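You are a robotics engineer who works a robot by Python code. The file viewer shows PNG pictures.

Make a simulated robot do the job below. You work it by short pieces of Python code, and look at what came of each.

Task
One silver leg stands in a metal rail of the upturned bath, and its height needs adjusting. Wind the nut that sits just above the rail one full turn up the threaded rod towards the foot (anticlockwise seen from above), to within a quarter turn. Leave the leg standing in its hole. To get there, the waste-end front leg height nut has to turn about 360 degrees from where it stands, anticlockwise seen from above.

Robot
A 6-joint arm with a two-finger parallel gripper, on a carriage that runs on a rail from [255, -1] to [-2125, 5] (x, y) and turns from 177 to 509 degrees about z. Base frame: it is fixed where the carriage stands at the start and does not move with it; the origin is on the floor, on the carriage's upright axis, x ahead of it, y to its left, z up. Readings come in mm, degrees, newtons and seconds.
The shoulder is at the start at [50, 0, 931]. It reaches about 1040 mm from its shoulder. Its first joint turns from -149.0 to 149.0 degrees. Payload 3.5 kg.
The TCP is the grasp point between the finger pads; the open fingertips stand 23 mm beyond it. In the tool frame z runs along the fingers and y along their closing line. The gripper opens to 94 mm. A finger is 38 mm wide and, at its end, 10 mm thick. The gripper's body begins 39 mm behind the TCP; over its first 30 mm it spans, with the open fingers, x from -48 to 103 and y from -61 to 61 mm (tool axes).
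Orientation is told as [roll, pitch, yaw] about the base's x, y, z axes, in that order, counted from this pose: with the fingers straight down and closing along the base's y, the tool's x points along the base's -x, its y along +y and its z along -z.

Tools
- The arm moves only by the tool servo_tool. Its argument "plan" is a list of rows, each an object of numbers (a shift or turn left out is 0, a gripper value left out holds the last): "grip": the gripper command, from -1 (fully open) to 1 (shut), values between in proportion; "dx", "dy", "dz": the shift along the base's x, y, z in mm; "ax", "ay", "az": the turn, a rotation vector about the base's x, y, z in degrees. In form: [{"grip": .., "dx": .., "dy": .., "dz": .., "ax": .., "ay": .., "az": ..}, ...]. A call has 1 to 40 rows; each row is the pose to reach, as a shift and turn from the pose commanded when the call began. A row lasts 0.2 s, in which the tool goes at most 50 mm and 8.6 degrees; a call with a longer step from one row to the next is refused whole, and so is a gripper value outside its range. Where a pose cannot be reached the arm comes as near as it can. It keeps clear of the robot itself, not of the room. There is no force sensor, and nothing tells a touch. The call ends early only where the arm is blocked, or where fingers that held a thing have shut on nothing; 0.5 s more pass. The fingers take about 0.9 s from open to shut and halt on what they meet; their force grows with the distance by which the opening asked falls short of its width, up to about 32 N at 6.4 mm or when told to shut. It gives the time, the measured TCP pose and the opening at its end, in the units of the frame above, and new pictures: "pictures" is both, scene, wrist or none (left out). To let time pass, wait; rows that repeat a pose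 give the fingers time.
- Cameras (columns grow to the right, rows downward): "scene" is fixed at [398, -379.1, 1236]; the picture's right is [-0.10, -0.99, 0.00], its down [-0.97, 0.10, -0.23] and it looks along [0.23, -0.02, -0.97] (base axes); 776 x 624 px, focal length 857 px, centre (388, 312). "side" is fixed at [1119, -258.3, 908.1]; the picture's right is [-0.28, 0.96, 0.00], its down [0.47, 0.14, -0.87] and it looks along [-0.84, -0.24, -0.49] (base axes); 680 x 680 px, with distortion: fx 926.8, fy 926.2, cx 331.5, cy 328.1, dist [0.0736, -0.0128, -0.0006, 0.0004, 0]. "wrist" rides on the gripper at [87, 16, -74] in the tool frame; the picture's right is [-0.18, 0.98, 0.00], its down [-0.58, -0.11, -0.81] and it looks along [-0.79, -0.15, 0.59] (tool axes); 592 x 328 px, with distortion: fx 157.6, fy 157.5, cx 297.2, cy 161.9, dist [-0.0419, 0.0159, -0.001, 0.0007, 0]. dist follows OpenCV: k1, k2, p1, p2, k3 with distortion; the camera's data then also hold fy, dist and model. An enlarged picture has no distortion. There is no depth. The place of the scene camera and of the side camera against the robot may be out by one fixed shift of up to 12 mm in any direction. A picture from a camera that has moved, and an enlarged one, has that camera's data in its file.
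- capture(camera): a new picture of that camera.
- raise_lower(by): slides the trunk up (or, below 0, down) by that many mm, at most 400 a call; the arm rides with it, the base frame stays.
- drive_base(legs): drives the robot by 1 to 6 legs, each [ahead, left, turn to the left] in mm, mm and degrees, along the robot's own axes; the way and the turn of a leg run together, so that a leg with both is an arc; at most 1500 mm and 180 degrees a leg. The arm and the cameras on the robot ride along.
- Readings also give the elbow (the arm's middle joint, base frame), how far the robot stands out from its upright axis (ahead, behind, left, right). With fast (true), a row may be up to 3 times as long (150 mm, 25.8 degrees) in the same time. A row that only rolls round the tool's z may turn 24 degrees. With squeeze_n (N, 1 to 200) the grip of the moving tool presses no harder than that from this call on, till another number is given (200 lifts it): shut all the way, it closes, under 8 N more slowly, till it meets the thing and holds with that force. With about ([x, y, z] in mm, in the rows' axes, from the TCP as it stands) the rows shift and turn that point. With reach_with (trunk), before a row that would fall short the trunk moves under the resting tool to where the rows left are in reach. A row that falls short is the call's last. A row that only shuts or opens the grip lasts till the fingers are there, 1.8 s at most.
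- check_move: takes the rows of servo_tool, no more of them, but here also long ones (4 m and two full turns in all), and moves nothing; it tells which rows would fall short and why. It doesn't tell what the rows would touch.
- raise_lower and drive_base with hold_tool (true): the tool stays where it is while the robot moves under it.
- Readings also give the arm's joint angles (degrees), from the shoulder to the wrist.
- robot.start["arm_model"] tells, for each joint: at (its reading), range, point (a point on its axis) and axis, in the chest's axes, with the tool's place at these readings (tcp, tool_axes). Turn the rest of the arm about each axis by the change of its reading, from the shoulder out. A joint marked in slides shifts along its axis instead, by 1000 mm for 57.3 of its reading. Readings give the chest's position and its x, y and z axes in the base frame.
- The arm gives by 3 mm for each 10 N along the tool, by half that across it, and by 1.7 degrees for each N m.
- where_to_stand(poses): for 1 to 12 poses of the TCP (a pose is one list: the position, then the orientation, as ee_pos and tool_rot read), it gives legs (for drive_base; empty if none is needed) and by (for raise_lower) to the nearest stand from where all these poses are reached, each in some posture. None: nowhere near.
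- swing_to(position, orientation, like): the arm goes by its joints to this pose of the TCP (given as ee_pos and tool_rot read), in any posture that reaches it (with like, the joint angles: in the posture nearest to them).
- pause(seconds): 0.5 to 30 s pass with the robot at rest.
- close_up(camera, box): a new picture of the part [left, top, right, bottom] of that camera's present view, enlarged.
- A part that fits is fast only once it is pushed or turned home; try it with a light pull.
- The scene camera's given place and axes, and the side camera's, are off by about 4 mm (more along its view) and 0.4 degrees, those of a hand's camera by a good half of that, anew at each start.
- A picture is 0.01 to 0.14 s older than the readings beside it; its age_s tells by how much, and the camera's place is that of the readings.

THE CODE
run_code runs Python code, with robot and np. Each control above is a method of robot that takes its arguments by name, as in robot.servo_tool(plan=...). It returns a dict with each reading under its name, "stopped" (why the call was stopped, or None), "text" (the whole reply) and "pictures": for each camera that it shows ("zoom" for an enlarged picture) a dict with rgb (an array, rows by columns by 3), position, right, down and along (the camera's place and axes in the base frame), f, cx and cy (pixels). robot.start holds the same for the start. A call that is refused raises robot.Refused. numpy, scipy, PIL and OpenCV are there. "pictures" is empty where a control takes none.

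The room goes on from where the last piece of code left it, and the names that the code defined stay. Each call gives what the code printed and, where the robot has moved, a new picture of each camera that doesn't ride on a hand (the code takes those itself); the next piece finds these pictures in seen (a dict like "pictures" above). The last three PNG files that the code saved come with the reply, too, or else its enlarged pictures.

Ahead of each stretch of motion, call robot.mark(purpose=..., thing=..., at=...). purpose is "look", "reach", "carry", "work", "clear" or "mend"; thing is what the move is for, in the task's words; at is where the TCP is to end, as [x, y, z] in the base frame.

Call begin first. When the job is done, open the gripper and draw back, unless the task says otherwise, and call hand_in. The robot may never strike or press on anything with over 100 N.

Request:
begin()

```text
The code runs in /workdir/runs/start0.
clock: 0.0
ee_pos: [617.4, -427.0, 759.7]
tool_rot: [0.0, 0.0, -0.1]
grip_width: 93.8
joint angles: [37.0, 0.0, 8.9, 8.9, 0.0, -90.0, -37.0]
elbow: [538.2, -365.4, 929.8]
trunk travel left (down, up): [-456.0, 514.0]
robot x, y, heading: [4.8, -3.0, -0.0]
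stands out: [670.0, 2335.0, 220.0, 489.0]
chest position: [-0.6, 0.5, 928.8]
chest axes: [[1.0, 0.0, 0.0], [0.0, 1.0, 0.0], [0.0, 0.0, 1.0]]
at 0 s; pictures: scene, side
```

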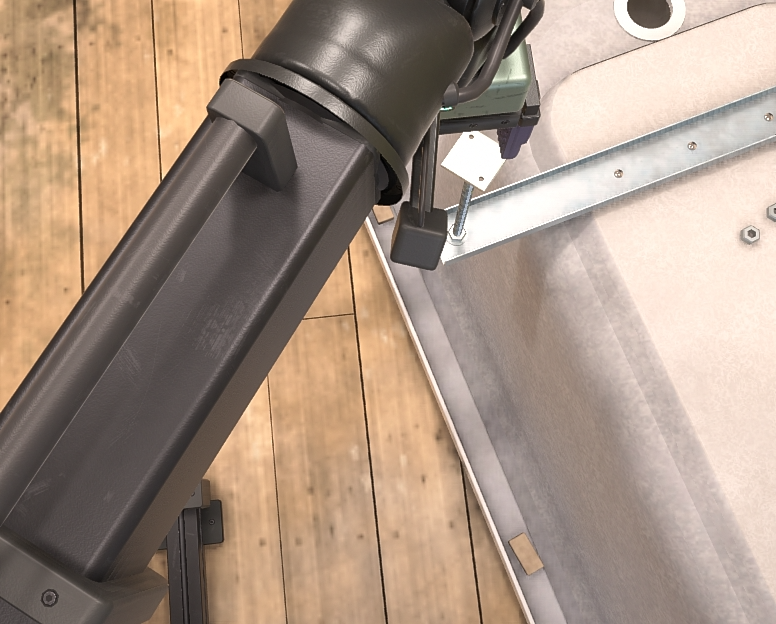

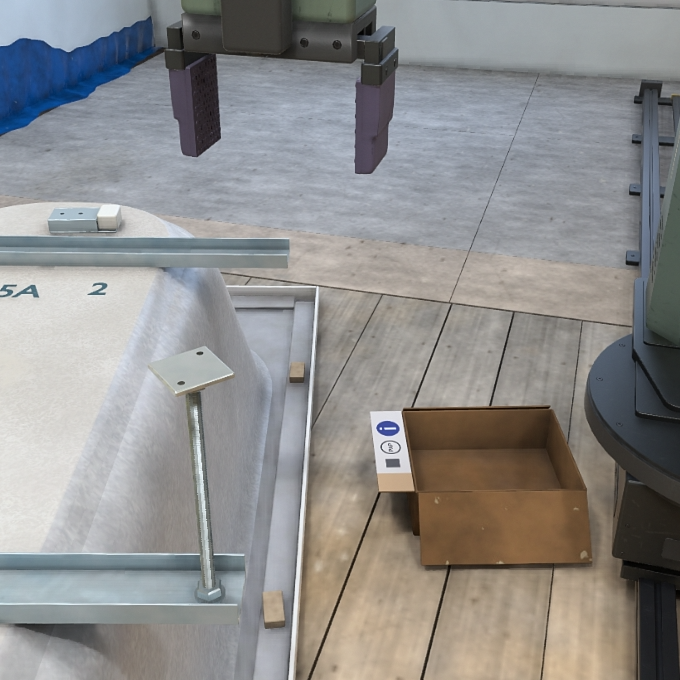

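```python
import json
s=robot.start
print({k:v for k,v in s.items() if k not in ('pictures','text')})
for k,p in s['pictures'].items():
    print(k,{a:b for a,b in p.items() if a!='rgb'})
from PIL import Image
z1=robot.close_up(camera='side',box=[160,540,270,650])
z2=robot.close_up(camera='scene',box=[400,180,520,280])
w=robot.capture(camera='wrist')
Image.fromarray(z1['pictures']['zoom']['rgb']).save('z1.png')
Image.fromarray(z2['pictures']['zoom']['rgb']).save('z2.png')
Image.fromarray(w['pictures']['wrist']['rgb']).save('w.png')
for r in (z1,z2,w):
    for k,p in r['pictures'].items():
        print(k,p['rgb'].shape,{a:b for a,b in p.items() if a!='rgb'})
```

```text
{'stopped': None, 'clock': 0.0, 'ee_pos': [617.4, -427.0, 759.7], 'tool_rot': [0.0, 0.0, -0.1], 'grip_width': 93.8, 'joint angles': [37.0, 0.0, 8.9, 8.9, 0.0, -90.0, -37.0], 'elbow': [538.2, -365.4, 929.8], 'trunk travel left (down, up)': [-456.0, 514.0], 'robot x, y, heading': [4.8, -3.0, -0.0], 'stands out': [670.0, 2335.0, 220.0, 489.0], 'chest position': [-0.6, 0.5, 928.8], 'chest axes': [[1.0, 0.0, 0.0], [0.0, 1.0, 0.0], [0.0, 0.0, 1.0]], 'arm_model': {'at': [37.0, 0.0, 8.91, 8.91, 0.02, -89.96, -36.99], 'range': [[-147.0, 147.0], [0.0, 0.0], [0.0, 14.0], [0.0, 14.0], [-164.0, 164.0], [-115.0, 115.0], [-172.0, 172.0]], 'point': [[50.0, 0.0, -110.0], [50.0, 0.0, 0.0], [397.8, -262.1, 0.0], [538.0, -367.7, 0.0], [538.0, -367.7, 0.0], [617.9, -427.9, 0.0], [617.9, -427.9, -65.0]], 'axis': [[0.0, 0.0, -1.0], [0.0, 0.0, 0.0], [0.7987, -0.6018, 0.0], [0.7987, -0.6018, 0.0], [0.7987, -0.6018, 0.0], [-0.6018, -0.7987, -0.0004], [0.0009, -0.0002, -1.0]], 'slides': [False, False, True, True, False, False, False], 'tcp': [618.0, -427.9, -172.0], 'tool_axes': [[-1.0, 0.0001, -0.0009], [0.0001, 1.0, -0.0002], [0.0009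, -0.0002, -1.0]]}}
scene {'position': array([ 398. , -379.1, 1236. ]), 'right': array([-0.1047, -0.9945,  0.    ]), 'down': array([-0.9681,  0.1019, -0.2288]), 'along': array([ 0.2276, -0.024 , -0.9735]), 'f': 857.2, 'cx': 388.0, 'cy': 312.0, 'age_s': 0.07}
wrist {'position': array([ 530.6, -412.9,  833.9]), 'right': array([1.846e-01, 9.828e-01, 1.000e-04]), 'down': array([ 0.5807, -0.1091,  0.8068]), 'along': array([ 0.7929, -0.1489, -0.5908]), 'f': 157.6, 'cx': 297.2, 'cy': 161.9, 'fy': 157.5, 'dist': array([-0.0419,  0.0159, -0.001 ,  0.0007,  0.    ]), 'model': 'radial', 'age_s': 0.036}
side {'position': array([1119. , -258.3,  908.1]), 'right': array([-0.2783,  0.9605,  0.    ]), 'down': array([ 0.4714,  0.1366, -0.8713]), 'along': array([-0.8369, -0.2425, -0.4908]), 'f': 926.8, 'cx': 331.5, 'cy': 328.1, 'fy': 926.2, 'dist': array([ 0.0736, -0.0128, -0.0006,  0.0004,  0.    ]), 'model': 'radial', 'age_s': 0.069}
zoom (680, 680, 3) {'position': array([1119. , -258.3,  908.1]), 'right': array([-0.2783,  0.9605,  0.    ]), 'down': array([ 0.4714,  0.1366, -0.8713]), 'along': array([-0.8369, -0.2425, -0.4908]), 'f': 5757.2, 'cx': 1059.2, 'cy': -1307.2, 'age_s': 0.069}
zoom (624, 776, 3) {'position': array([ 398. , -379.1, 1236. ]), 'right': array([-0.1047, -0.9945,  0.    ]), 'down': array([-0.9681,  0.1019, -0.2288]), 'along': array([ 0.2276, -0.024 , -0.9735]), 'f': 5349.0, 'cx': -61.3, 'cy': 823.7, 'age_s': 0.07}
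wrist (328, 592, 3) {'position': array([ 530.6, -412.9,  833.9]), 'right': array([1.846e-01, 9.828e-01, 1.000e-04]), 'down': array([ 0.5807, -0.1091,  0.8068]), 'along': array([ 0.7929, -0.1489, -0.5908]), 'f': 157.6, 'cx': 297.2, 'cy': 161.9, 'fy': 157.5, 'dist': array([-0.0419,  0.0159, -0.001 ,  0.0007,  0.    ]), 'model': 'radial', 'age_s': 0.036}
at 0 s; pictures: z1.png, z2.png, w.png
```

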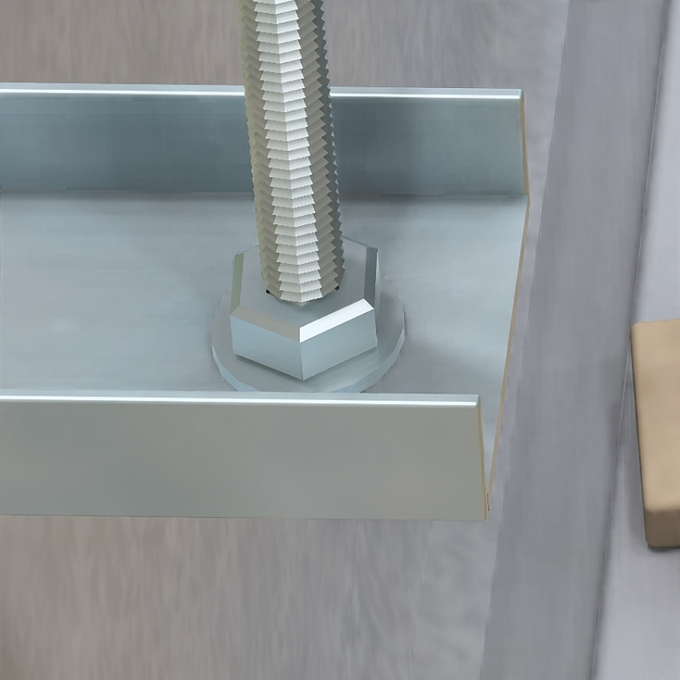

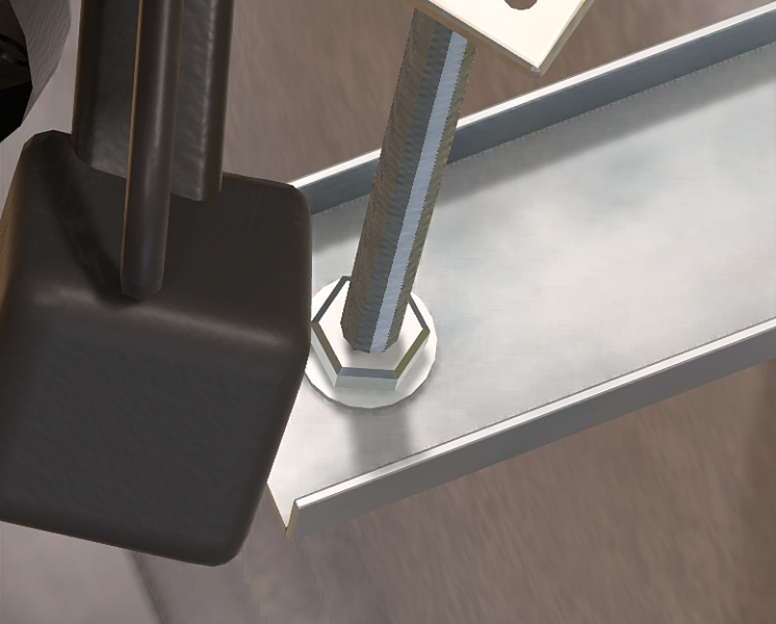

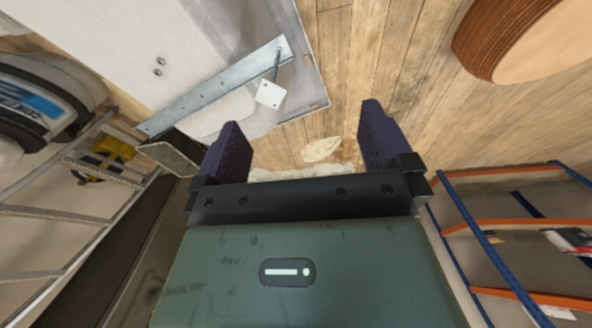

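```python
import cv2
Z1=z1['pictures']['zoom'];Z2=z2['pictures']['zoom'];W0=w['pictures']['wrist']
def ray(p,uv):
    u,v=uv
    if 'dist' in p:
        K=np.array([[p['f'],0,p['cx']],[0,p.get('fy',p['f']),p['cy']],[0,0,1]])
        x,y=cv2.undistortPoints(np.array([[[u,v]]],float),K,np.array(p['dist'])).ravel()
    else:
        x=(u-p['cx'])/p['f'];y=(v-p['cy'])/p['f']
    d=x*np.array(p['right'])+y*np.array(p['down'])+np.array(p['along'])
    return np.array(p['position'],float),d/np.linalg.norm(d)
def tri(*obs):
    A=np.zeros((3,3));b=np.zeros(3);rs=[]
    for p,uv in obs:
        o,d=ray(p,uv);M=np.eye(3)-np.outer(d,d);A+=M;b+=M@o;rs.append((o,M))
    X=np.linalg.solve(A,b)
    return X.round(1),[round(float(np.linalg.norm(M@(X-o))),1) for o,M in rs]
def onz(p,uv,z):
    o,d=ray(p,uv);return o+d*(z-o[2])/d[2]
def proj(p,X):
    X=np.atleast_2d(X).astype(float)-p['position']
    c=np.stack([X@p['right'],X@p['down'],X@p['along']],1)
    K=np.array([[p['f'],0,p['cx']],[0,p.get('fy',p['f']),p['cy']],[0,0,1]])
    return cv2.projectPoints(c,np.zeros(3),np.zeros(3),K,np.array(p.get('dist',np.zeros(5)),float))[0].reshape(-1,2)
print('nut top',tri((Z1,(303,282)),(Z2,(371,326))))
z3=robot.close_up(camera='side',box=[135,315,250,430]);Z3=z3['pictures']['zoom']
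z4=robot.close_up(camera='scene',box=[420,115,540,215]);Z4=z4['pictures']['zoom']
z5=robot.close_up(camera='wrist',box=[200,20,360,120]);Z5=z5['pictures']['zoom']
for n,Z in (('z3',Z3),('z4',Z4),('z5',Z5)):Image.fromarray(Z['rgb']).save(n+'.png')
```

```text
nut top (array([ 665.8, -479.6,  413.7]), [2.3, 2.3])
at 0 s; pictures: z3.png, z4.png, z5.png
```

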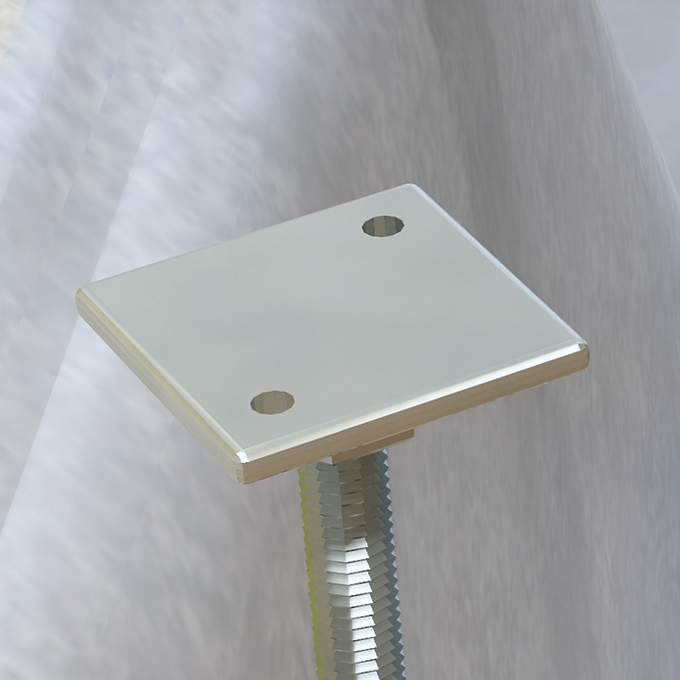

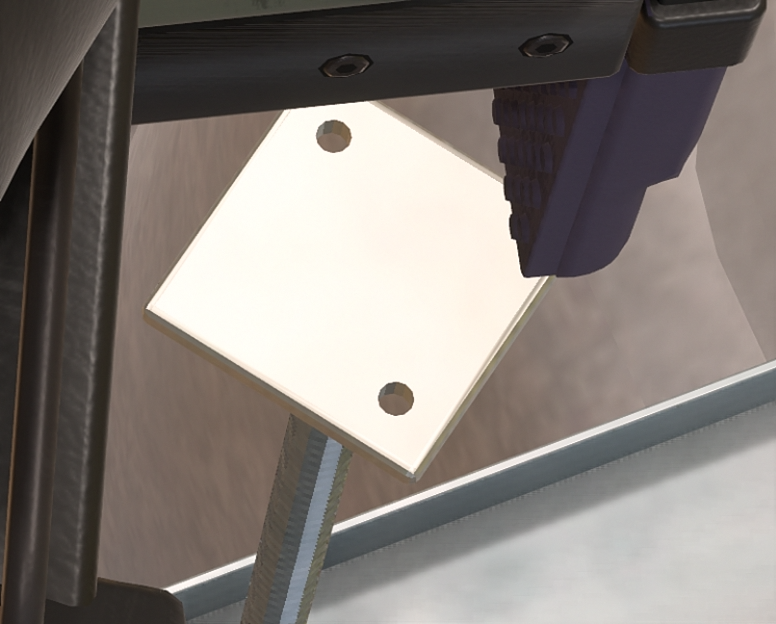

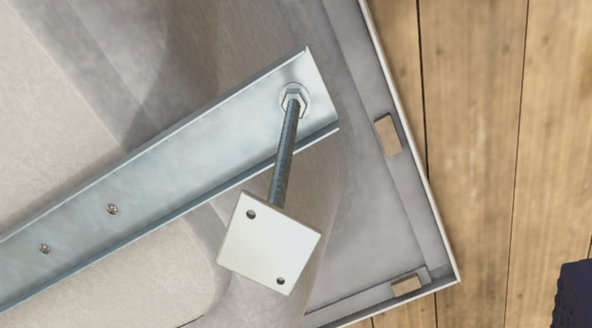

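```python
print({a:b for a,b in Z5.items() if a!='rgb'})
print('hole far(+x)',tri((Z3,(272,402)),(Z4,(334,136))),tri((Z3,(272,402)),(Z5,(280.5,281))),tri((Z4,(334,136)),(Z5,(280.5,281))))
print('hole near',tri((Z3,(382.5,226)),(Z4,(395.5,398))),tri((Z3,(382.5,226)),(Z5,(251,214))),tri((Z4,(395.5,398)),(Z5,(251,214))))
print('corner',tri((Z3,(585,343)),(Z4,(146,308))),tri((Z3,(585,343)),(Z5,(321,233))))
print('corner near',tri((Z3,(411,184)),(Z4,(415,473))),tri((Z3,(411,184)),(Z5,(243,190))))
print('nut',tri((Z1,(303,282)),(Z5,(293,103))))
print('rail near flange top end',tri((Z1,(521,91)),(Z2,(297,500))),tri((Z1,(521,91)),(Z5,(306,46))))
print('rail near flange bottom end',tri((Z1,(528,200)),(Z2,(288,534))))
print('rail far flange top end',tri((Z1,(479,399)),(Z5,(339,128))))
# nut
for z in (412,414,416):
    print(z,[onz(Z2,uv,z).round(1) for uv in [(312,323),(338,375),(397,379),(430,331),(345,277)]])
    print(z,[onz(Z1,uv,z).round(1) for uv in [(231,317),(300,342),(375,309),(379,249),(236,255)]])
```

```text
{'position': array([ 530.6, -412.9,  833.9]), 'right': array([1.846e-01, 9.828e-01, 1.000e-04]), 'down': array([ 0.5807, -0.1091,  0.8068]), 'along': array([ 0.7929, -0.1489, -0.5908]), 'f': 499.1, 'cx': 352.6, 'cy': 461.2, 'age_s': 0.036}
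hole far(+x) (array([ 684.1, -478.2,  599.2]), [2.0, 2.0]) (array([ 680.6, -481.3,  596.7]), [0.8, 0.8]) (array([ 684.2, -479.4,  593.3]), [2.7, 2.7])
hole near (array([ 647.8, -481.5,  599. ]), [2.0, 2.0]) (array([ 643.3, -484.7,  596. ]), [1.0, 1.0]) (array([ 642.4, -480.3,  603.3]), [3.1, 3.1])
corner (array([ 663.4, -451.6,  598.6]), [2.1, 2.1]) (array([ 659.1, -454.2,  595.6]), [1.3, 1.3])
corner near (array([ 637.6, -482.6,  598.4]), [1.8, 1.8]) (array([ 632.5, -485.4,  595. ]), [1.5, 1.5])
nut (array([ 660.2, -483.1,  407.5]), [1.7, 1.7])
rail near flange top end (array([ 635.8, -463.5,  420.9]), [2.2, 2.2]) (array([ 628.8, -465.7,  413.9]), [3.0, 3.0])
rail near flange bottom end (array([ 635.5, -463.3,  403. ]), [2.4, 2.4])
rail far flange top end (array([ 679.2, -452.7,  416. ]), [1.8, 1.8])
412 [array([ 667.1, -468.2,  412. ]), array([ 657.9, -471.3,  412. ]), array([ 656.2, -480.7,  412. ]), array([ 663.7, -487. ,  412. ]), array([ 674.3, -474.5,  412. ])]
412 [array([ 671.9, -488.7,  412. ]), array([ 673.3, -479.4,  412. ]), array([ 666., -473.,  412.]), array([ 656.9, -476.2,  412. ]), array([ 662.5, -492.1,  412. ])]
414 [array([ 666.4, -468. ,  414. ]), array([ 657.3, -471.1,  414. ]), array([ 655.6, -480.4,  414. ]), array([ 663.1, -486.7,  414. ]), array([ 673.6, -474.2,  414. ])]
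414 [array([ 673.7, -487.8,  414. ]), array([ 675.1, -478.5,  414. ]), array([ 667.8, -472.2,  414. ]), array([ 658.7, -475.3,  414. ]), array([ 664.3, -491.2,  414. ])]
416 [array([ 665.8, -467.8,  416. ]), array([ 656.6, -470.9,  416. ]), array([ 655. , -480.2,  416. ]), array([ 662.4, -486.5,  416. ]), array([ 673., -474.,  416.])]
416 [array([ 675.5, -486.9,  416. ]), array([ 676.9, -477.7,  416. ]), array([ 669.7, -471.3,  416. ]), array([ 660.6, -474.5,  416. ]), array([ 666.2, -490.2,  416. ])]
at 0 s; pictures: none, as the robot has not moved
```

```python
def cu(cam,box,name):
    Z=robot.close_up(camera=cam,box=[int(round(b)) for b in box])['pictures']['zoom']
    Image.fromarray(Z['rgb']).save(name+'.png');return Z
F1=cu('side',[135,45,255,165],'f1')
F2=cu('side',[315,60,435,180],'f2')
F3=cu('wrist',[170,80,450,235],'f3')
```

```text
at 0 s; pictures: f1.png, f2.png, f3.png
```

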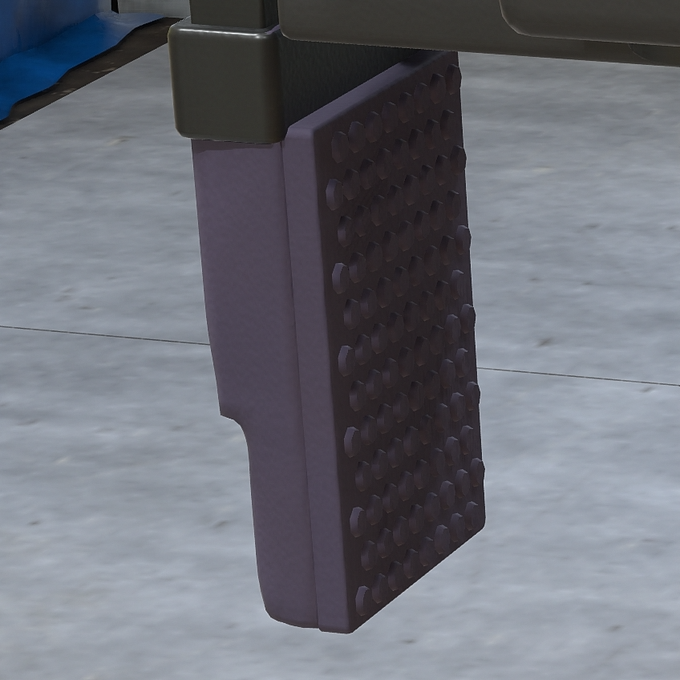

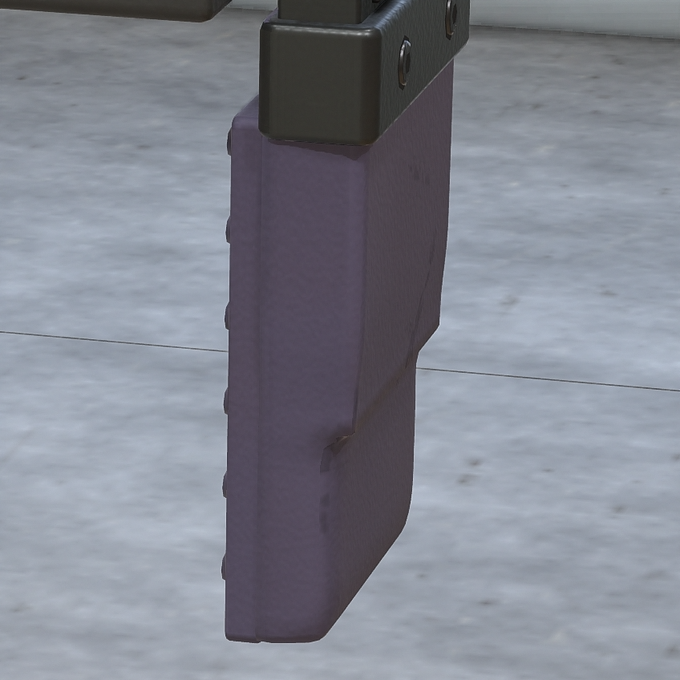

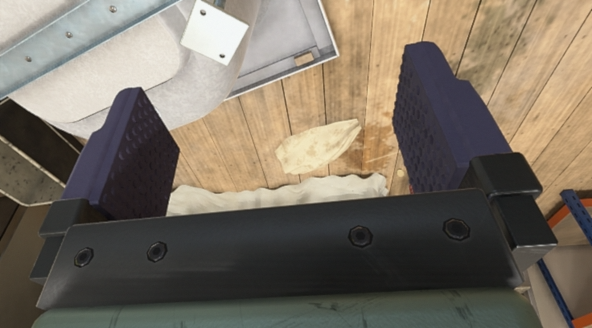

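```python
from scipy.spatial.transform import Rotation as Rot
R0=np.diag([-1.,1,-1])
def Rtool(rpy): return Rot.from_euler('xyz',rpy,degrees=True).as_matrix()@R0
def rpy_of(R): return Rot.from_matrix(R@R0.T).as_euler('xyz',degrees=True)
P=np.array(s['ee_pos']);R=Rtool(s['tool_rot'])
for sx in (-19,19):
  for sy in (-47,47):
    X=P+R@np.array([sx,sy,23])
    print(sx,sy,X.round(1),'F1',proj(F1,X).round(),'F2',proj(F2,X).round(),'F3',proj(F3,X).round(),'Z4',proj(Z4,X).round())
print(tri((F1,(485,528)),(Z4,(523,276))))
print(tri((F1,(485,528)),(F3,(139,88))),tri((F1,(352,633)),(F3,(179,152))),tri((F2,(225,639)),(F3,(393,122))))
# rail
for z in (421,):
    a=onz(Z2,(297,500),z);b=onz(Z2,(776,322),z);c=onz(Z2,(292,184),z);d=onz(Z2,(772,0),z)
    print(a,b,c,d,np.degrees(np.arctan2(*(b-a)[1::-1])),np.degrees(np.arctan2(*(d-c)[1::-1])))
    a=onz(Z1,(521,91),z);b=onz(Z1,(0,85),z);c=onz(Z1,(479,399),z);d=onz(Z1,(0,394),z)
    print(a,b,c,d,np.degrees(np.arctan2(*(b-a)[1::-1])),np.degrees(np.arctan2(*(d-c)[1::-1])),np.linalg.norm(a-c))
print(w['text'])
```

```text
-19 -47 [ 636.3 -474.   736.7] F1 [[401. 551.]] F2 [[-617.  468.]] F3 [[182. 150.]] Z4 [[499. -14.]]
-19 47 [ 636.5 -380.   736.7] F1 [[1289.  636.]] F2 [[270. 553.]] F3 [[392. 124.]] Z4 [[-424.   74.]]
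19 -47 [ 598.3 -474.   736.7] F1 [[538. 444.]] F2 [[-480.  361.]] F3 [[141.  85.]] Z4 [[549. 334.]]
19 47 [ 598.5 -380.   736.7] F1 [[1381.  520.]] F2 [[362. 437.]] F3 [[406.  43.]] Z4 [[-389.  425.]]
(array([ 608.2, -475. ,  729.9]), [1.5, 1.5])
(array([ 604.1, -479. ,  729.2]), [0.9, 0.9]) (array([ 642.9, -478.1,  730.5]), [1.2, 1.2]) (array([ 643. , -380.1,  730.1]), [2.6, 2.6])
[ 635.09107294 -461.29406389  421.        ] [ 656.53940418 -541.09199674  421.        ] [ 687.82746888 -466.85305557  421.        ] [ 711.02412886 -548.1522818   421.        ] -74.95543356059773 -74.0752544955714
[ 636.06495309 -465.72905051  421.        ] [ 652.586364   -526.45181371  421.        ] [ 683.83977891 -452.6246717   421.        ] [ 698.20628921 -504.92034888  421.        ] -74.77943929599328 -74.63882579880308 49.53946634851317
taken
at 0 s; pictures: none, as the robot has not moved
```

```python
def Rgrip(phi,th):
    p,t=np.radians([phi,th])
    z=np.array([np.sin(t)*np.cos(p),np.sin(t)*np.sin(p),-np.cos(t)])
    x=np.array([-np.cos(t)*np.cos(p),-np.cos(t)*np.sin(p),-np.sin(t)])
    return np.stack([x,np.cross(z,x),z],1)
def gpose(C,phi,th,fwd=2.5):
    R=Rgrip(phi,th);p=np.radians(phi)
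    V=np.array(C,float)+fwd*np.array([np.cos(p),np.sin(p),0])
    return V-R@np.array([19,0,23.]),R
print(robot.check_move(plan=[{'dz':-300}])['text'])
print(robot.check_move(plan=[{'dz':-60}])['text'])
C=[657,-481,415]
for phis in ([-160,-100,-40,20],[-155,-100,-40,25],[-145,-100,-40,35],[-130,-70,-10],[-100,-40,20]):
    poses=[]
    for ph in phis:
        p,Rg=gpose(C,ph,54);poses.append([*map(float,p.round(1)),*map(float,rpy_of(Rg).round(1))])
    print(phis,robot.where_to_stand(poses=poses)['text'])
G1=cu('side',[150,0,410,260],'g1')
G2=cu('scene',[360,0,580,280],'g2')
S0=s['pictures']['side'];SC0=s['pictures']['scene']
for uv in [(420,565),(590,565),(625,580),(295,679),(318,290)]:print(uv,onz(S0,uv,0).round())
```

```text
would fall short: row 1 (row 1: the arm can't take that pose from this posture; short by 299.0 mm and 0.0 degrees; the last pose is in reach with the trunk moved by -300.0 mm; with reach_with the robot looks for a place from which the rows are in reach)
would fall short: row 1 (row 1: the arm can't take that pose from this posture; short by 59.0 mm and 0.0 degrees; no clear posture reaches the last pose from here; with reach_with the robot looks for a place from which the rows are in reach)
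[-160, -100, -40, 20] legs: None
by: None
[-155, -100, -40, 25] legs: None
by: None
[-145, -100, -40, 35] legs: None
by: None
[-130, -70, -10] legs: None
by: None
[-100, -40, 20] legs: None
by: None
(420, 565) [ 172. -407.   -0.]
(590, 565) [ 105. -185.    0.]
(625, 580) [ 120. -140.    0.]
(295, 679) [ 398. -512.    0.]
(318, 290) [-582. -781.    0.]
at 0 s; pictures: scene, side, g1.png, g2.png
```

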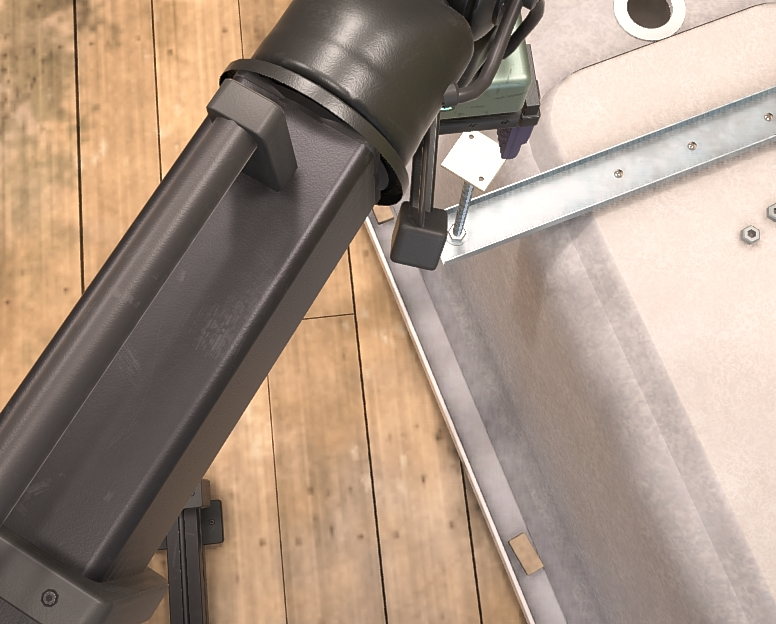

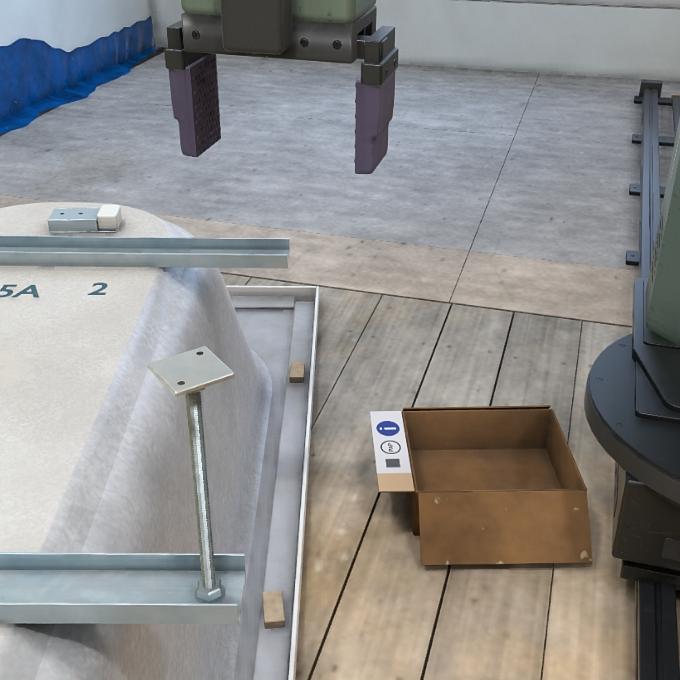

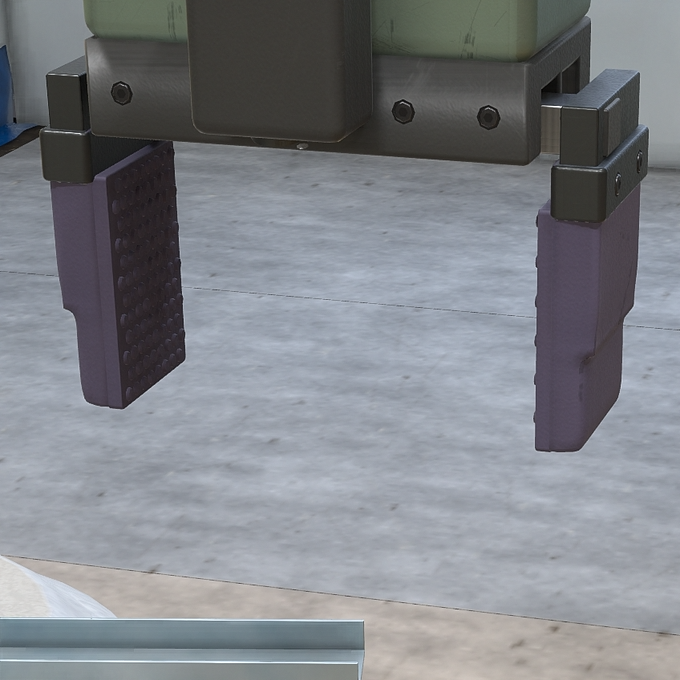

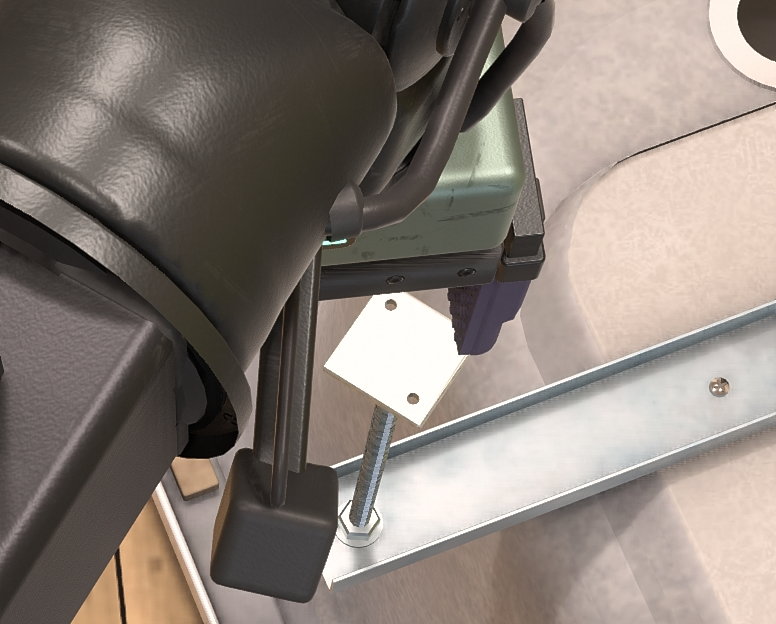

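```python
P0=np.array(s['ee_pos']);Rc0=Rtool(s['tool_rot'])
def row(p,Rg,Pc,Rc,grip=None):
    d=p-Pc;a=Rot.from_matrix(Rg@Rc.T).as_rotvec(degrees=True)
    r=dict(dx=float(d[0]),dy=float(d[1]),dz=float(d[2]),ax=float(a[0]),ay=float(a[1]),az=float(a[2]))
    if grip is not None:r['grip']=float(grip)
    return r
L=172.;zw=P0[2]+L
def hi(ph,th,dx=0):
    p,Rg=gpose([657-dx,-481,0],ph,th);p[2]=zw-L*np.cos(np.radians(th));return p,Rg
for dx in (0,240):
  for end in (-140,-145,-150,-155,-160,25,40):
    phs=list(np.linspace(-40,end,8))
    rows=[row(*hi(ph,54,dx),P0,Rc0) for ph in phs]
    print(dx,end,robot.check_move(plan=rows)['text'][:200])
for phis in ([-160,-100,-40,20],[-155,-100,-40,25],[-145,-100,-40,35]):
    poses=[]
    for ph in phis:
        p,Rg=hi(ph,54);poses.append([*map(float,p.round(1)),*map(float,rpy_of(Rg).round(1))])
    print(phis,robot.where_to_stand(poses=poses)['text'])
```

```text
0 -140 would fall short: row 1, 2, 3, 4 (row 1: the arm can't take that pose from this posture; short by 94.0 mm and 65.0 degrees; another posture of the arm reaches the last pose; with reach_with the robot 
0 -145 would fall short: row 1, 2, 3, 4 (row 1: the arm can't take that pose from this posture; short by 94.0 mm and 65.0 degrees; another posture of the arm reaches the last pose; with reach_with the robot 
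0 -150 would fall short: row 1, 2, 3, 4 (row 1: the arm can't take that pose from this posture; short by 94.0 mm and 65.0 degrees; another posture of the arm reaches the last pose; with reach_with the robot 
0 -155 would fall short: row 1, 2, 3, 4, 8 (row 1: the arm can't take that pose from this posture; short by 94.0 mm and 65.0 degrees; no clear posture reaches the last pose from here; with reach_with the rob
0 -160 would fall short: row 1, 2, 3, 4, 8 (row 1: the arm can't take that pose from this posture; short by 94.0 mm and 65.0 degrees; no clear posture reaches the last pose from here; with reach_with the rob
0 25 would fall short: row 1, 2, 3, 4, 5, 6, 7, 8 (row 1: the arm can't take that pose from this posture; short by 94.0 mm and 65.0 degrees; another posture of the arm reaches the last pose; with reach_wit
0 40 would fall short: row 1, 2, 3, 4, 5, 6, 7, 8 (row 1: the arm can't take that pose from this posture; short by 94.0 mm and 65.0 degrees; another posture of the arm reaches the last pose; with reach_wit
240 -140 would fall short: row 1, 2, 3, 4, 5, 6 (row 1: the arm can't take that pose from this posture; short by 219.0 mm and 65.0 degrees; another posture of the arm reaches the last pose; with reach_with the
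240 -145 would fall short: row 1, 2, 3, 4 (row 1: the arm can't take that pose from this posture; short by 219.0 mm and 65.0 degrees; another posture of the arm reaches the last pose; with reach_with the robot
240 -150 would fall short: row 1, 2, 3, 4 (row 1: the arm can't take that pose from this posture; short by 219.0 mm and 65.0 degrees; another posture of the arm reaches the last pose; with reach_with the robot
240 -155 would fall short: row 1, 2, 3, 4, 5 (row 1: the arm can't take that pose from this posture; short by 219.0 mm and 65.0 degrees; another posture of the arm reaches the last pose; with reach_with the ro
240 -160 would fall short: row 1, 2, 3, 4 (row 1: the arm can't take that pose from this posture; short by 219.0 mm and 65.0 degrees; another posture of the arm reaches the last pose; with reach_with the robot
240 25 would fall short: row 1, 2, 3, 4, 5, 6, 7 (row 1: the arm can't take that pose from this posture; short by 219.0 mm and 65.0 degrees; another posture of the arm reaches the last pose; with reach_with 
240 40 would fall short: row 1, 2, 3, 4, 5, 6, 7 (row 1: the arm can't take that pose from this posture; short by 219.0 mm and 65.0 degrees; another posture of the arm reaches the last pose; with reach_with 
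[-160, -100, -40, 20] legs: [[227.4, -0.6, 0.0]]
by: 0.0
[-155, -100, -40, 25] legs: [[227.4, -0.6, 0.0]]
by: 0.0
[-145, -100, -40, 35] legs: [[152.4, -0.4, 0.0]]
by: 0.0
at 0 s; pictures: scene, side
```

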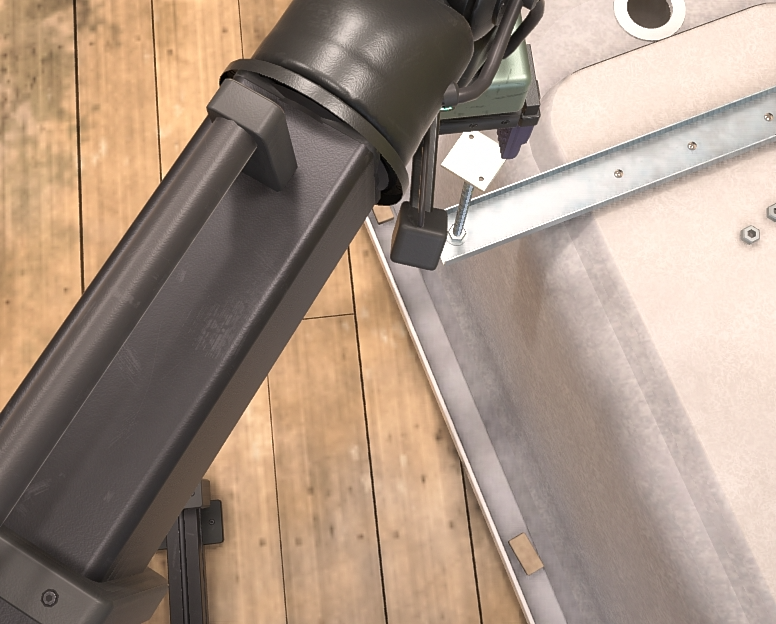

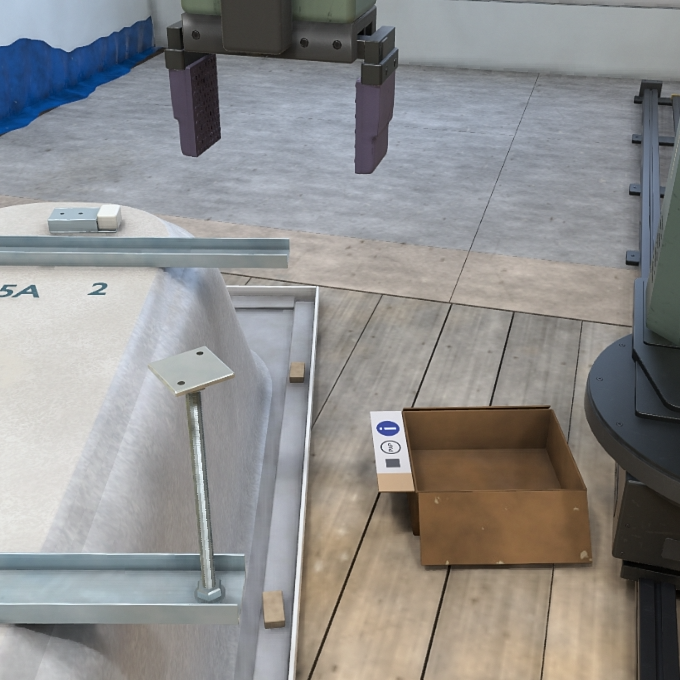

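```python
am=s['arm_model']
from scipy.optimize import least_squares
def fk(q,chest=np.zeros(3)):
    p=np.array(am['tcp'],float);Rm=np.array(am['tool_axes'],float).T
    for i in range(6,-1,-1):
        d=q[i]-am['at'][i];ax=np.array(am['axis'][i],float)
        if np.linalg.norm(ax)==0:continue
        ax/=np.linalg.norm(ax)
        if am['slides'][i]:p=p+ax*d*1000/57.3
        else:
            Q=Rot.from_rotvec(ax*d,degrees=True).as_matrix();o=np.array(am['point'][i]);p=o+Q@(p-o);Rm=Q@Rm
    return p+chest,Rm
def ik(p,Rg,chest,q0):
    def mk(v):return [v[0],0,v[1],v[1],v[2],v[3],v[4]]
    def f(v):
        a,b=fk(mk(v),chest);return np.r_[(a-p)[:2],3*Rot.from_matrix(b@Rg.T).as_rotvec(degrees=True)]
    r=least_squares(f,[q0[0],q0[2],q0[4],q0[5],q0[6]]);return np.array(mk(r.x))
def wpose(wxy,ph,th,zw):
    Rg=Rgrip(ph,th);return np.r_[wxy,zw]+L*Rg[:,2],Rg
def wxy_of(C,ph,th,fwd):
    p,Rg=gpose([C[0],C[1],0],ph,th,fwd);return (p-L*Rg[:,2])[:2]
DX=245
Cs=[657-DX,-481]
path=[]
w0=P0[:2];w1=wxy_of(Cs,-150,54,-65)
for t in np.linspace(0,1,22)[1:]:path.append(wpose(w0+(w1-w0)*t,-150*t,54*t,zw))
for t in (.5,1):path.append(wpose(wxy_of(Cs,-150-10*t,54,-65+67.5*t),-150-10*t,54,zw))
for ph in np.linspace(-160,25,15)[1:]:path.append(wpose(wxy_of(Cs,ph,54,2.5),ph,54,zw))
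q=am['at']
for p,Rg in path:
    q=ik(p,Rg,np.zeros(3),q);print(p.round(),q.round(1))
print(robot.check_move(plan=[row(p,Rg,P0,Rc0) for p,Rg in path])['text'])
```

```text
[ 624. -425.  760.] [ 36.9   0.    8.8   8.8   1.3 -87.8 -29.7]
[ 630. -426.  760.] [ 36.7   0.    8.8   8.8   2.  -85.3 -22.5]
[ 636. -428.  761.] [ 36.6   0.    8.7   8.7   2.  -82.6 -15.3]
[ 640. -432.  762.] [ 36.5   0.    8.6   8.6   1.4 -79.8  -8.1]
[ 643. -437.  764.] [ 36.4   0.    8.6   8.6   0.2 -77.2  -0.7]
[ 645. -443.  766.] [ 36.3   0.    8.5   8.5  -1.8 -74.7   6.8]
[ 644. -450.  768.] [ 36.2   0.    8.4   8.4  -4.4 -72.5  14.5]
[ 642. -458.  771.] [ 36.1   0.    8.4   8.4  -7.7 -70.9  22.4]
[ 637. -466.  774.] [ 36.    0.    8.3   8.3 -11.5 -69.8  30.4]
[ 631. -473.  777.] [ 35.9   0.    8.2   8.2 -15.7 -69.3  38.5]
[ 622. -480.  780.] [ 35.7   0.    8.2   8.2 -20.1 -69.7  46.5]
[ 611. -485.  784.] [ 35.6   0.    8.1   8.1 -24.6 -70.8  54.3]
[ 599. -490.  788.] [ 35.5   0.    8.    8.  -29.1 -72.7  61.9]
[ 585. -492.  793.] [ 35.4   0.    8.    8.  -33.3 -75.4  69. ]
[ 570. -492.  797.] [ 35.3   0.    7.9   7.9 -37.2 -78.8  75.7]
[ 554. -491.  802.] [ 35.1   0.    7.8   7.8 -40.6 -82.9  81.8]
[ 537. -486.  807.] [ 35.    0.    7.8   7.8 -43.7 -87.5  87.4]
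[ 521. -480.  813.] [ 34.9   0.    7.7   7.7 -46.2 -92.7  92.5]
[ 505. -471.  819.] [ 34.8   0.    7.6   7.6 -48.3 -98.2  97.2]
[ 489. -459.  824.] [  34.7    0.     7.6    7.6  -50.  -104.1  101.6]
[ 475. -445.  831.] [  34.5    0.     7.5    7.5  -51.2 -110.4  105.6]
[ 447. -465.  831.] [  37.8    0.     7.5    7.5  -50.8 -111.7  106.8]
[ 417. -479.  831.] [  41.     0.     7.4    7.4  -50.3 -113.1  108.1]
[ 416. -478.  831.] [  39.8    0.     6.5    6.5  -52.8 -103.7  100.2]
[ 415. -477.  831.] [ 39.2   0.    5.6   5.6 -53.9 -93.5  92.6]
[ 414. -477.  831.] [ 39.4   0.    4.7   4.7 -53.7 -82.7  84.7]
[ 413. -476.  831.] [ 40.3   0.    3.7   3.7 -51.7 -71.4  75.9]
[ 412. -476.  831.] [ 42.2   0.    2.9   2.9 -47.2 -59.9  65.1]
[ 411. -476.  831.] [ 45.    0.    2.3   2.3 -38.8 -48.9  50.7]
[ 410. -476.  831.] [ 48.6   0.    1.8   1.8 -24.  -40.1  30.2]
[ 409. -477.  831.] [ 52.6   0.    1.7   1.7  -2.3 -36.    2.8]
[ 408. -478.  831.] [ 56.7   0.    1.8   1.8  20.4 -38.8 -25.5]
[ 408. -479.  831.] [ 60.4   0.    2.2   2.2  36.5 -47.  -47.4]
[ 407. -480.  831.] [ 63.4   0.    2.8   2.8  46.  -57.8 -62.7]
[ 407. -481.  831.] [ 65.5   0.    3.6   3.6  51.1 -69.3 -74. ]
[ 407. -482.  831.] [ 66.6   0.    4.5   4.5  53.4 -80.6 -83.1]
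[ 408. -483.  831.] [ 66.9   0.    5.4   5.4  54.  -91.5 -91.1]
every row is in reach
at 0 s; pictures: scene, side
```

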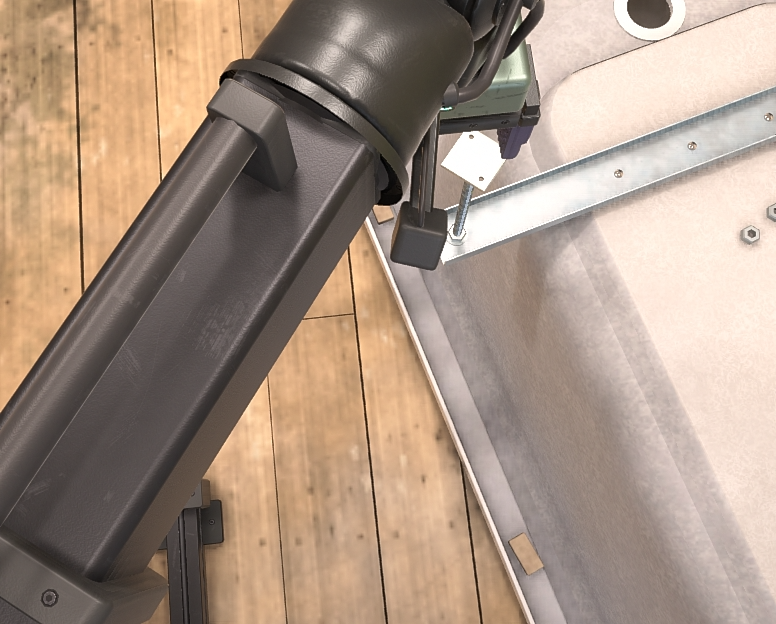

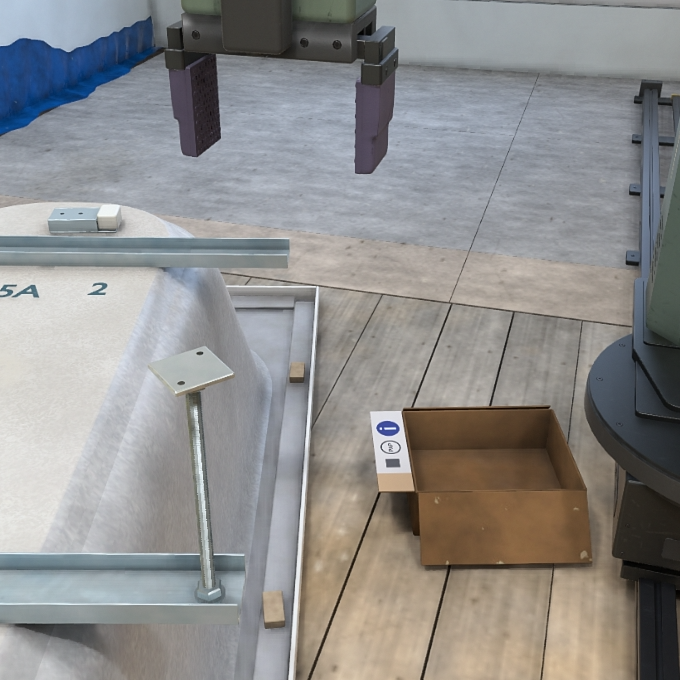

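```python
A_nut=cu('wrist',[228,22,328,77],'a_nut')
A_foot=cu('wrist',[220,65,320,120],'a_foot')
A_fl=cu('wrist',[180,110,280,165],'a_fl')
A_fr=cu('wrist',[325,92,425,147],'a_fr')
robot.mark(purpose='reach',thing='waste-end front leg height nut',at=[857,-428,760])
r=robot.drive_base(legs=[[240,0,0]])
print(r['text'])
rB=r
WB=robot.capture(camera='wrist')['pictures']['wrist'];Image.fromarray(WB['rgb']).save('wb.png')
print({a:b for a,b in WB.items() if a!='rgb'})
B_sc=cu('scene',[400,180,520,280],'b_sc')
B_ft=cu('scene',[410,110,530,210],'b_ft')
```

```text
clock: 1.9
ee_pos: [854.2, -429.6, 758.7]
tool_rot: [0.0, 0.0, -0.2]
grip_width: 93.8
joint angles: [37.0, 0.0, 8.9, 8.9, 0.0, -90.0, -37.0]
elbow: [774.7, -369.5, 933.0]
trunk travel left (down, up): [-456.0, 514.0]
robot x, y, heading: [235.6, -0.3, -0.4]
stands out: [670.0, 2573.0, 220.0, 489.0]
chest position: [237.6, 0.7, 930.3]
chest axes: [[1.0, -0.003, 0.0], [0.003, 1.0, 0.0], [0.0, 0.0, 1.0]]
{'position': array([ 767.5, -414. ,  833.3]), 'right': array([ 1.860e-01,  9.825e-01, -8.000e-04]), 'down': array([ 0.5797, -0.1091,  0.8075]), 'along': array([ 0.7933, -0.1506, -0.5899]), 'f': 157.6, 'cx': 297.2, 'cy': 161.9, 'fy': 157.5, 'dist': array([-0.0419,  0.0159, -0.001 ,  0.0007,  0.    ]), 'model': 'radial', 'age_s': 0.02}
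at 2 s; pictures: scene, side, wb.png, b_sc.png, b_ft.png
```

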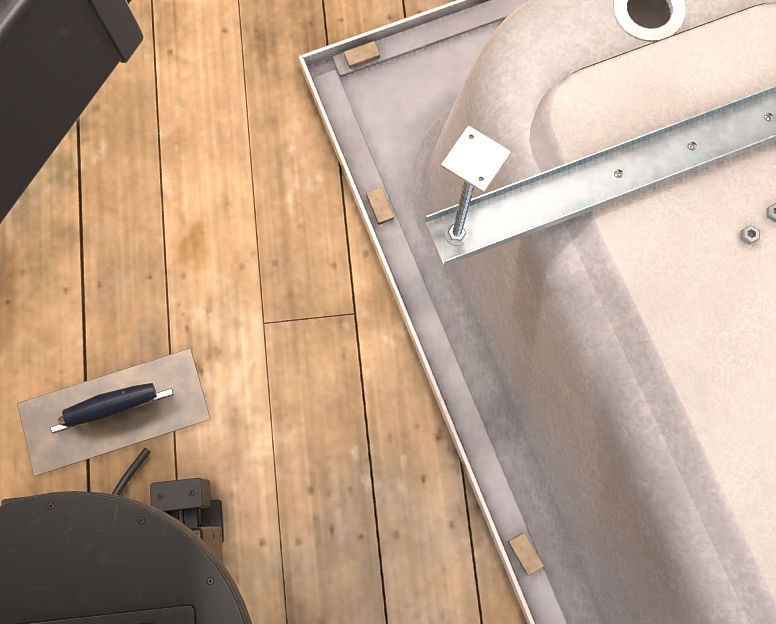

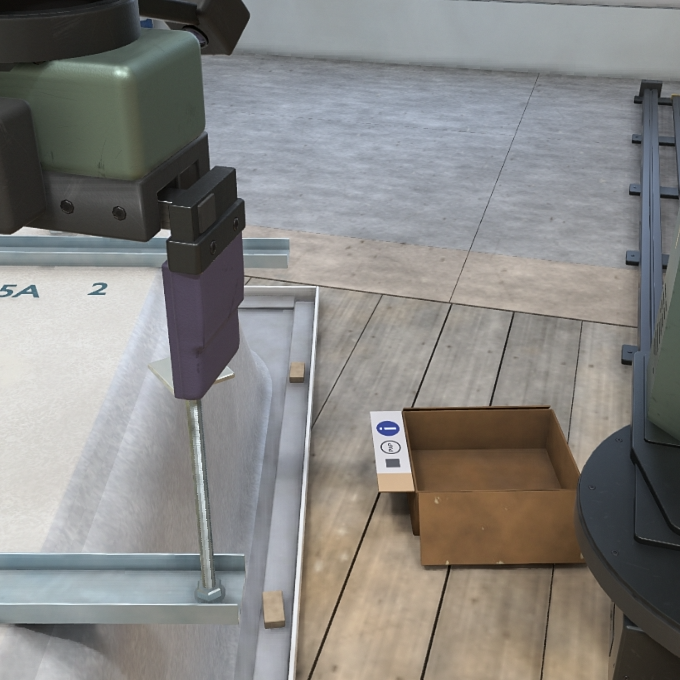

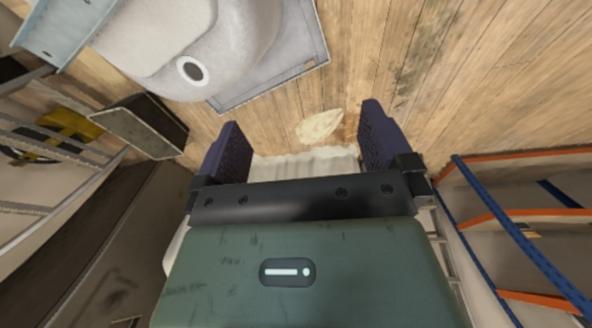

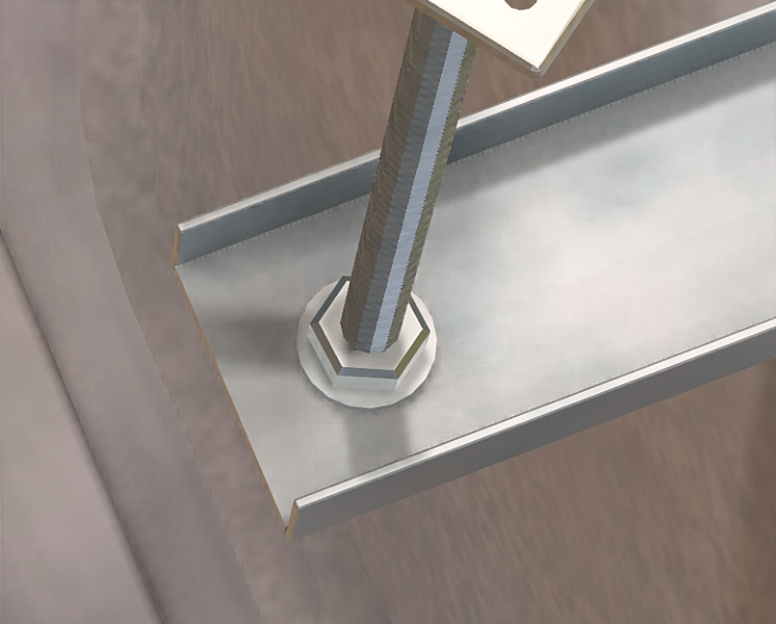

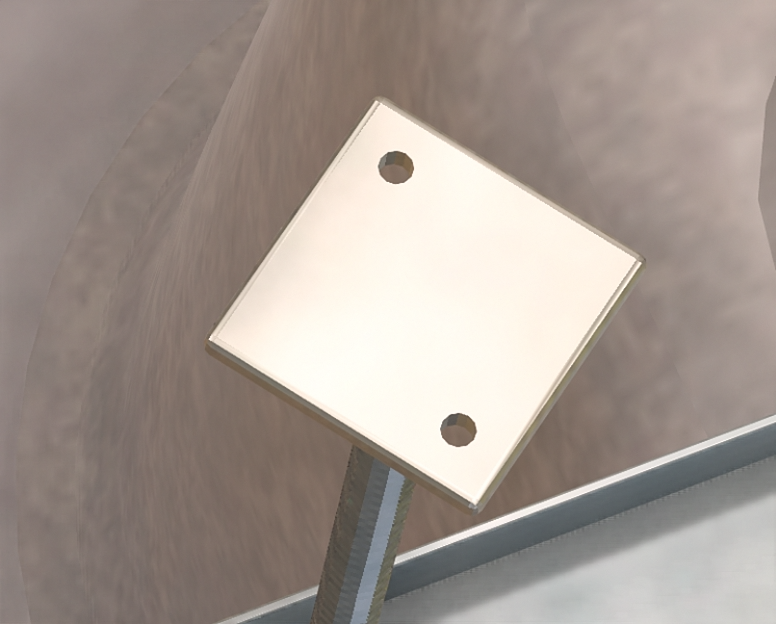

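```python
B_f=cu('side',[135,285,255,405],'b_f')
B_g=cu('side',[0,0,300,300],'b_g')
im=np.vstack([np.hstack([A_nut['rgb'],A_foot['rgb']]),np.hstack([A_fl['rgb'],A_fr['rgb']])]);Image.fromarray(im).save('a_all.png');print(im.shape)
PB=np.array(rB['ee_pos']);RB=Rtool(rB['tool_rot'])
for sx in (-19,19):
    X=PB+RB@np.array([sx,47,23]);print(X,proj(B_f,X))
```

```text
(656, 1184, 3)
[ 873.36394486 -382.66660872  735.7       ] [[273.97135266 530.02882766]]
[ 835.36417637 -382.53396396  735.7       ] [[509.23275157 237.27537435]]
at 2 s; pictures: b_f.png, b_g.png, a_all.png
```

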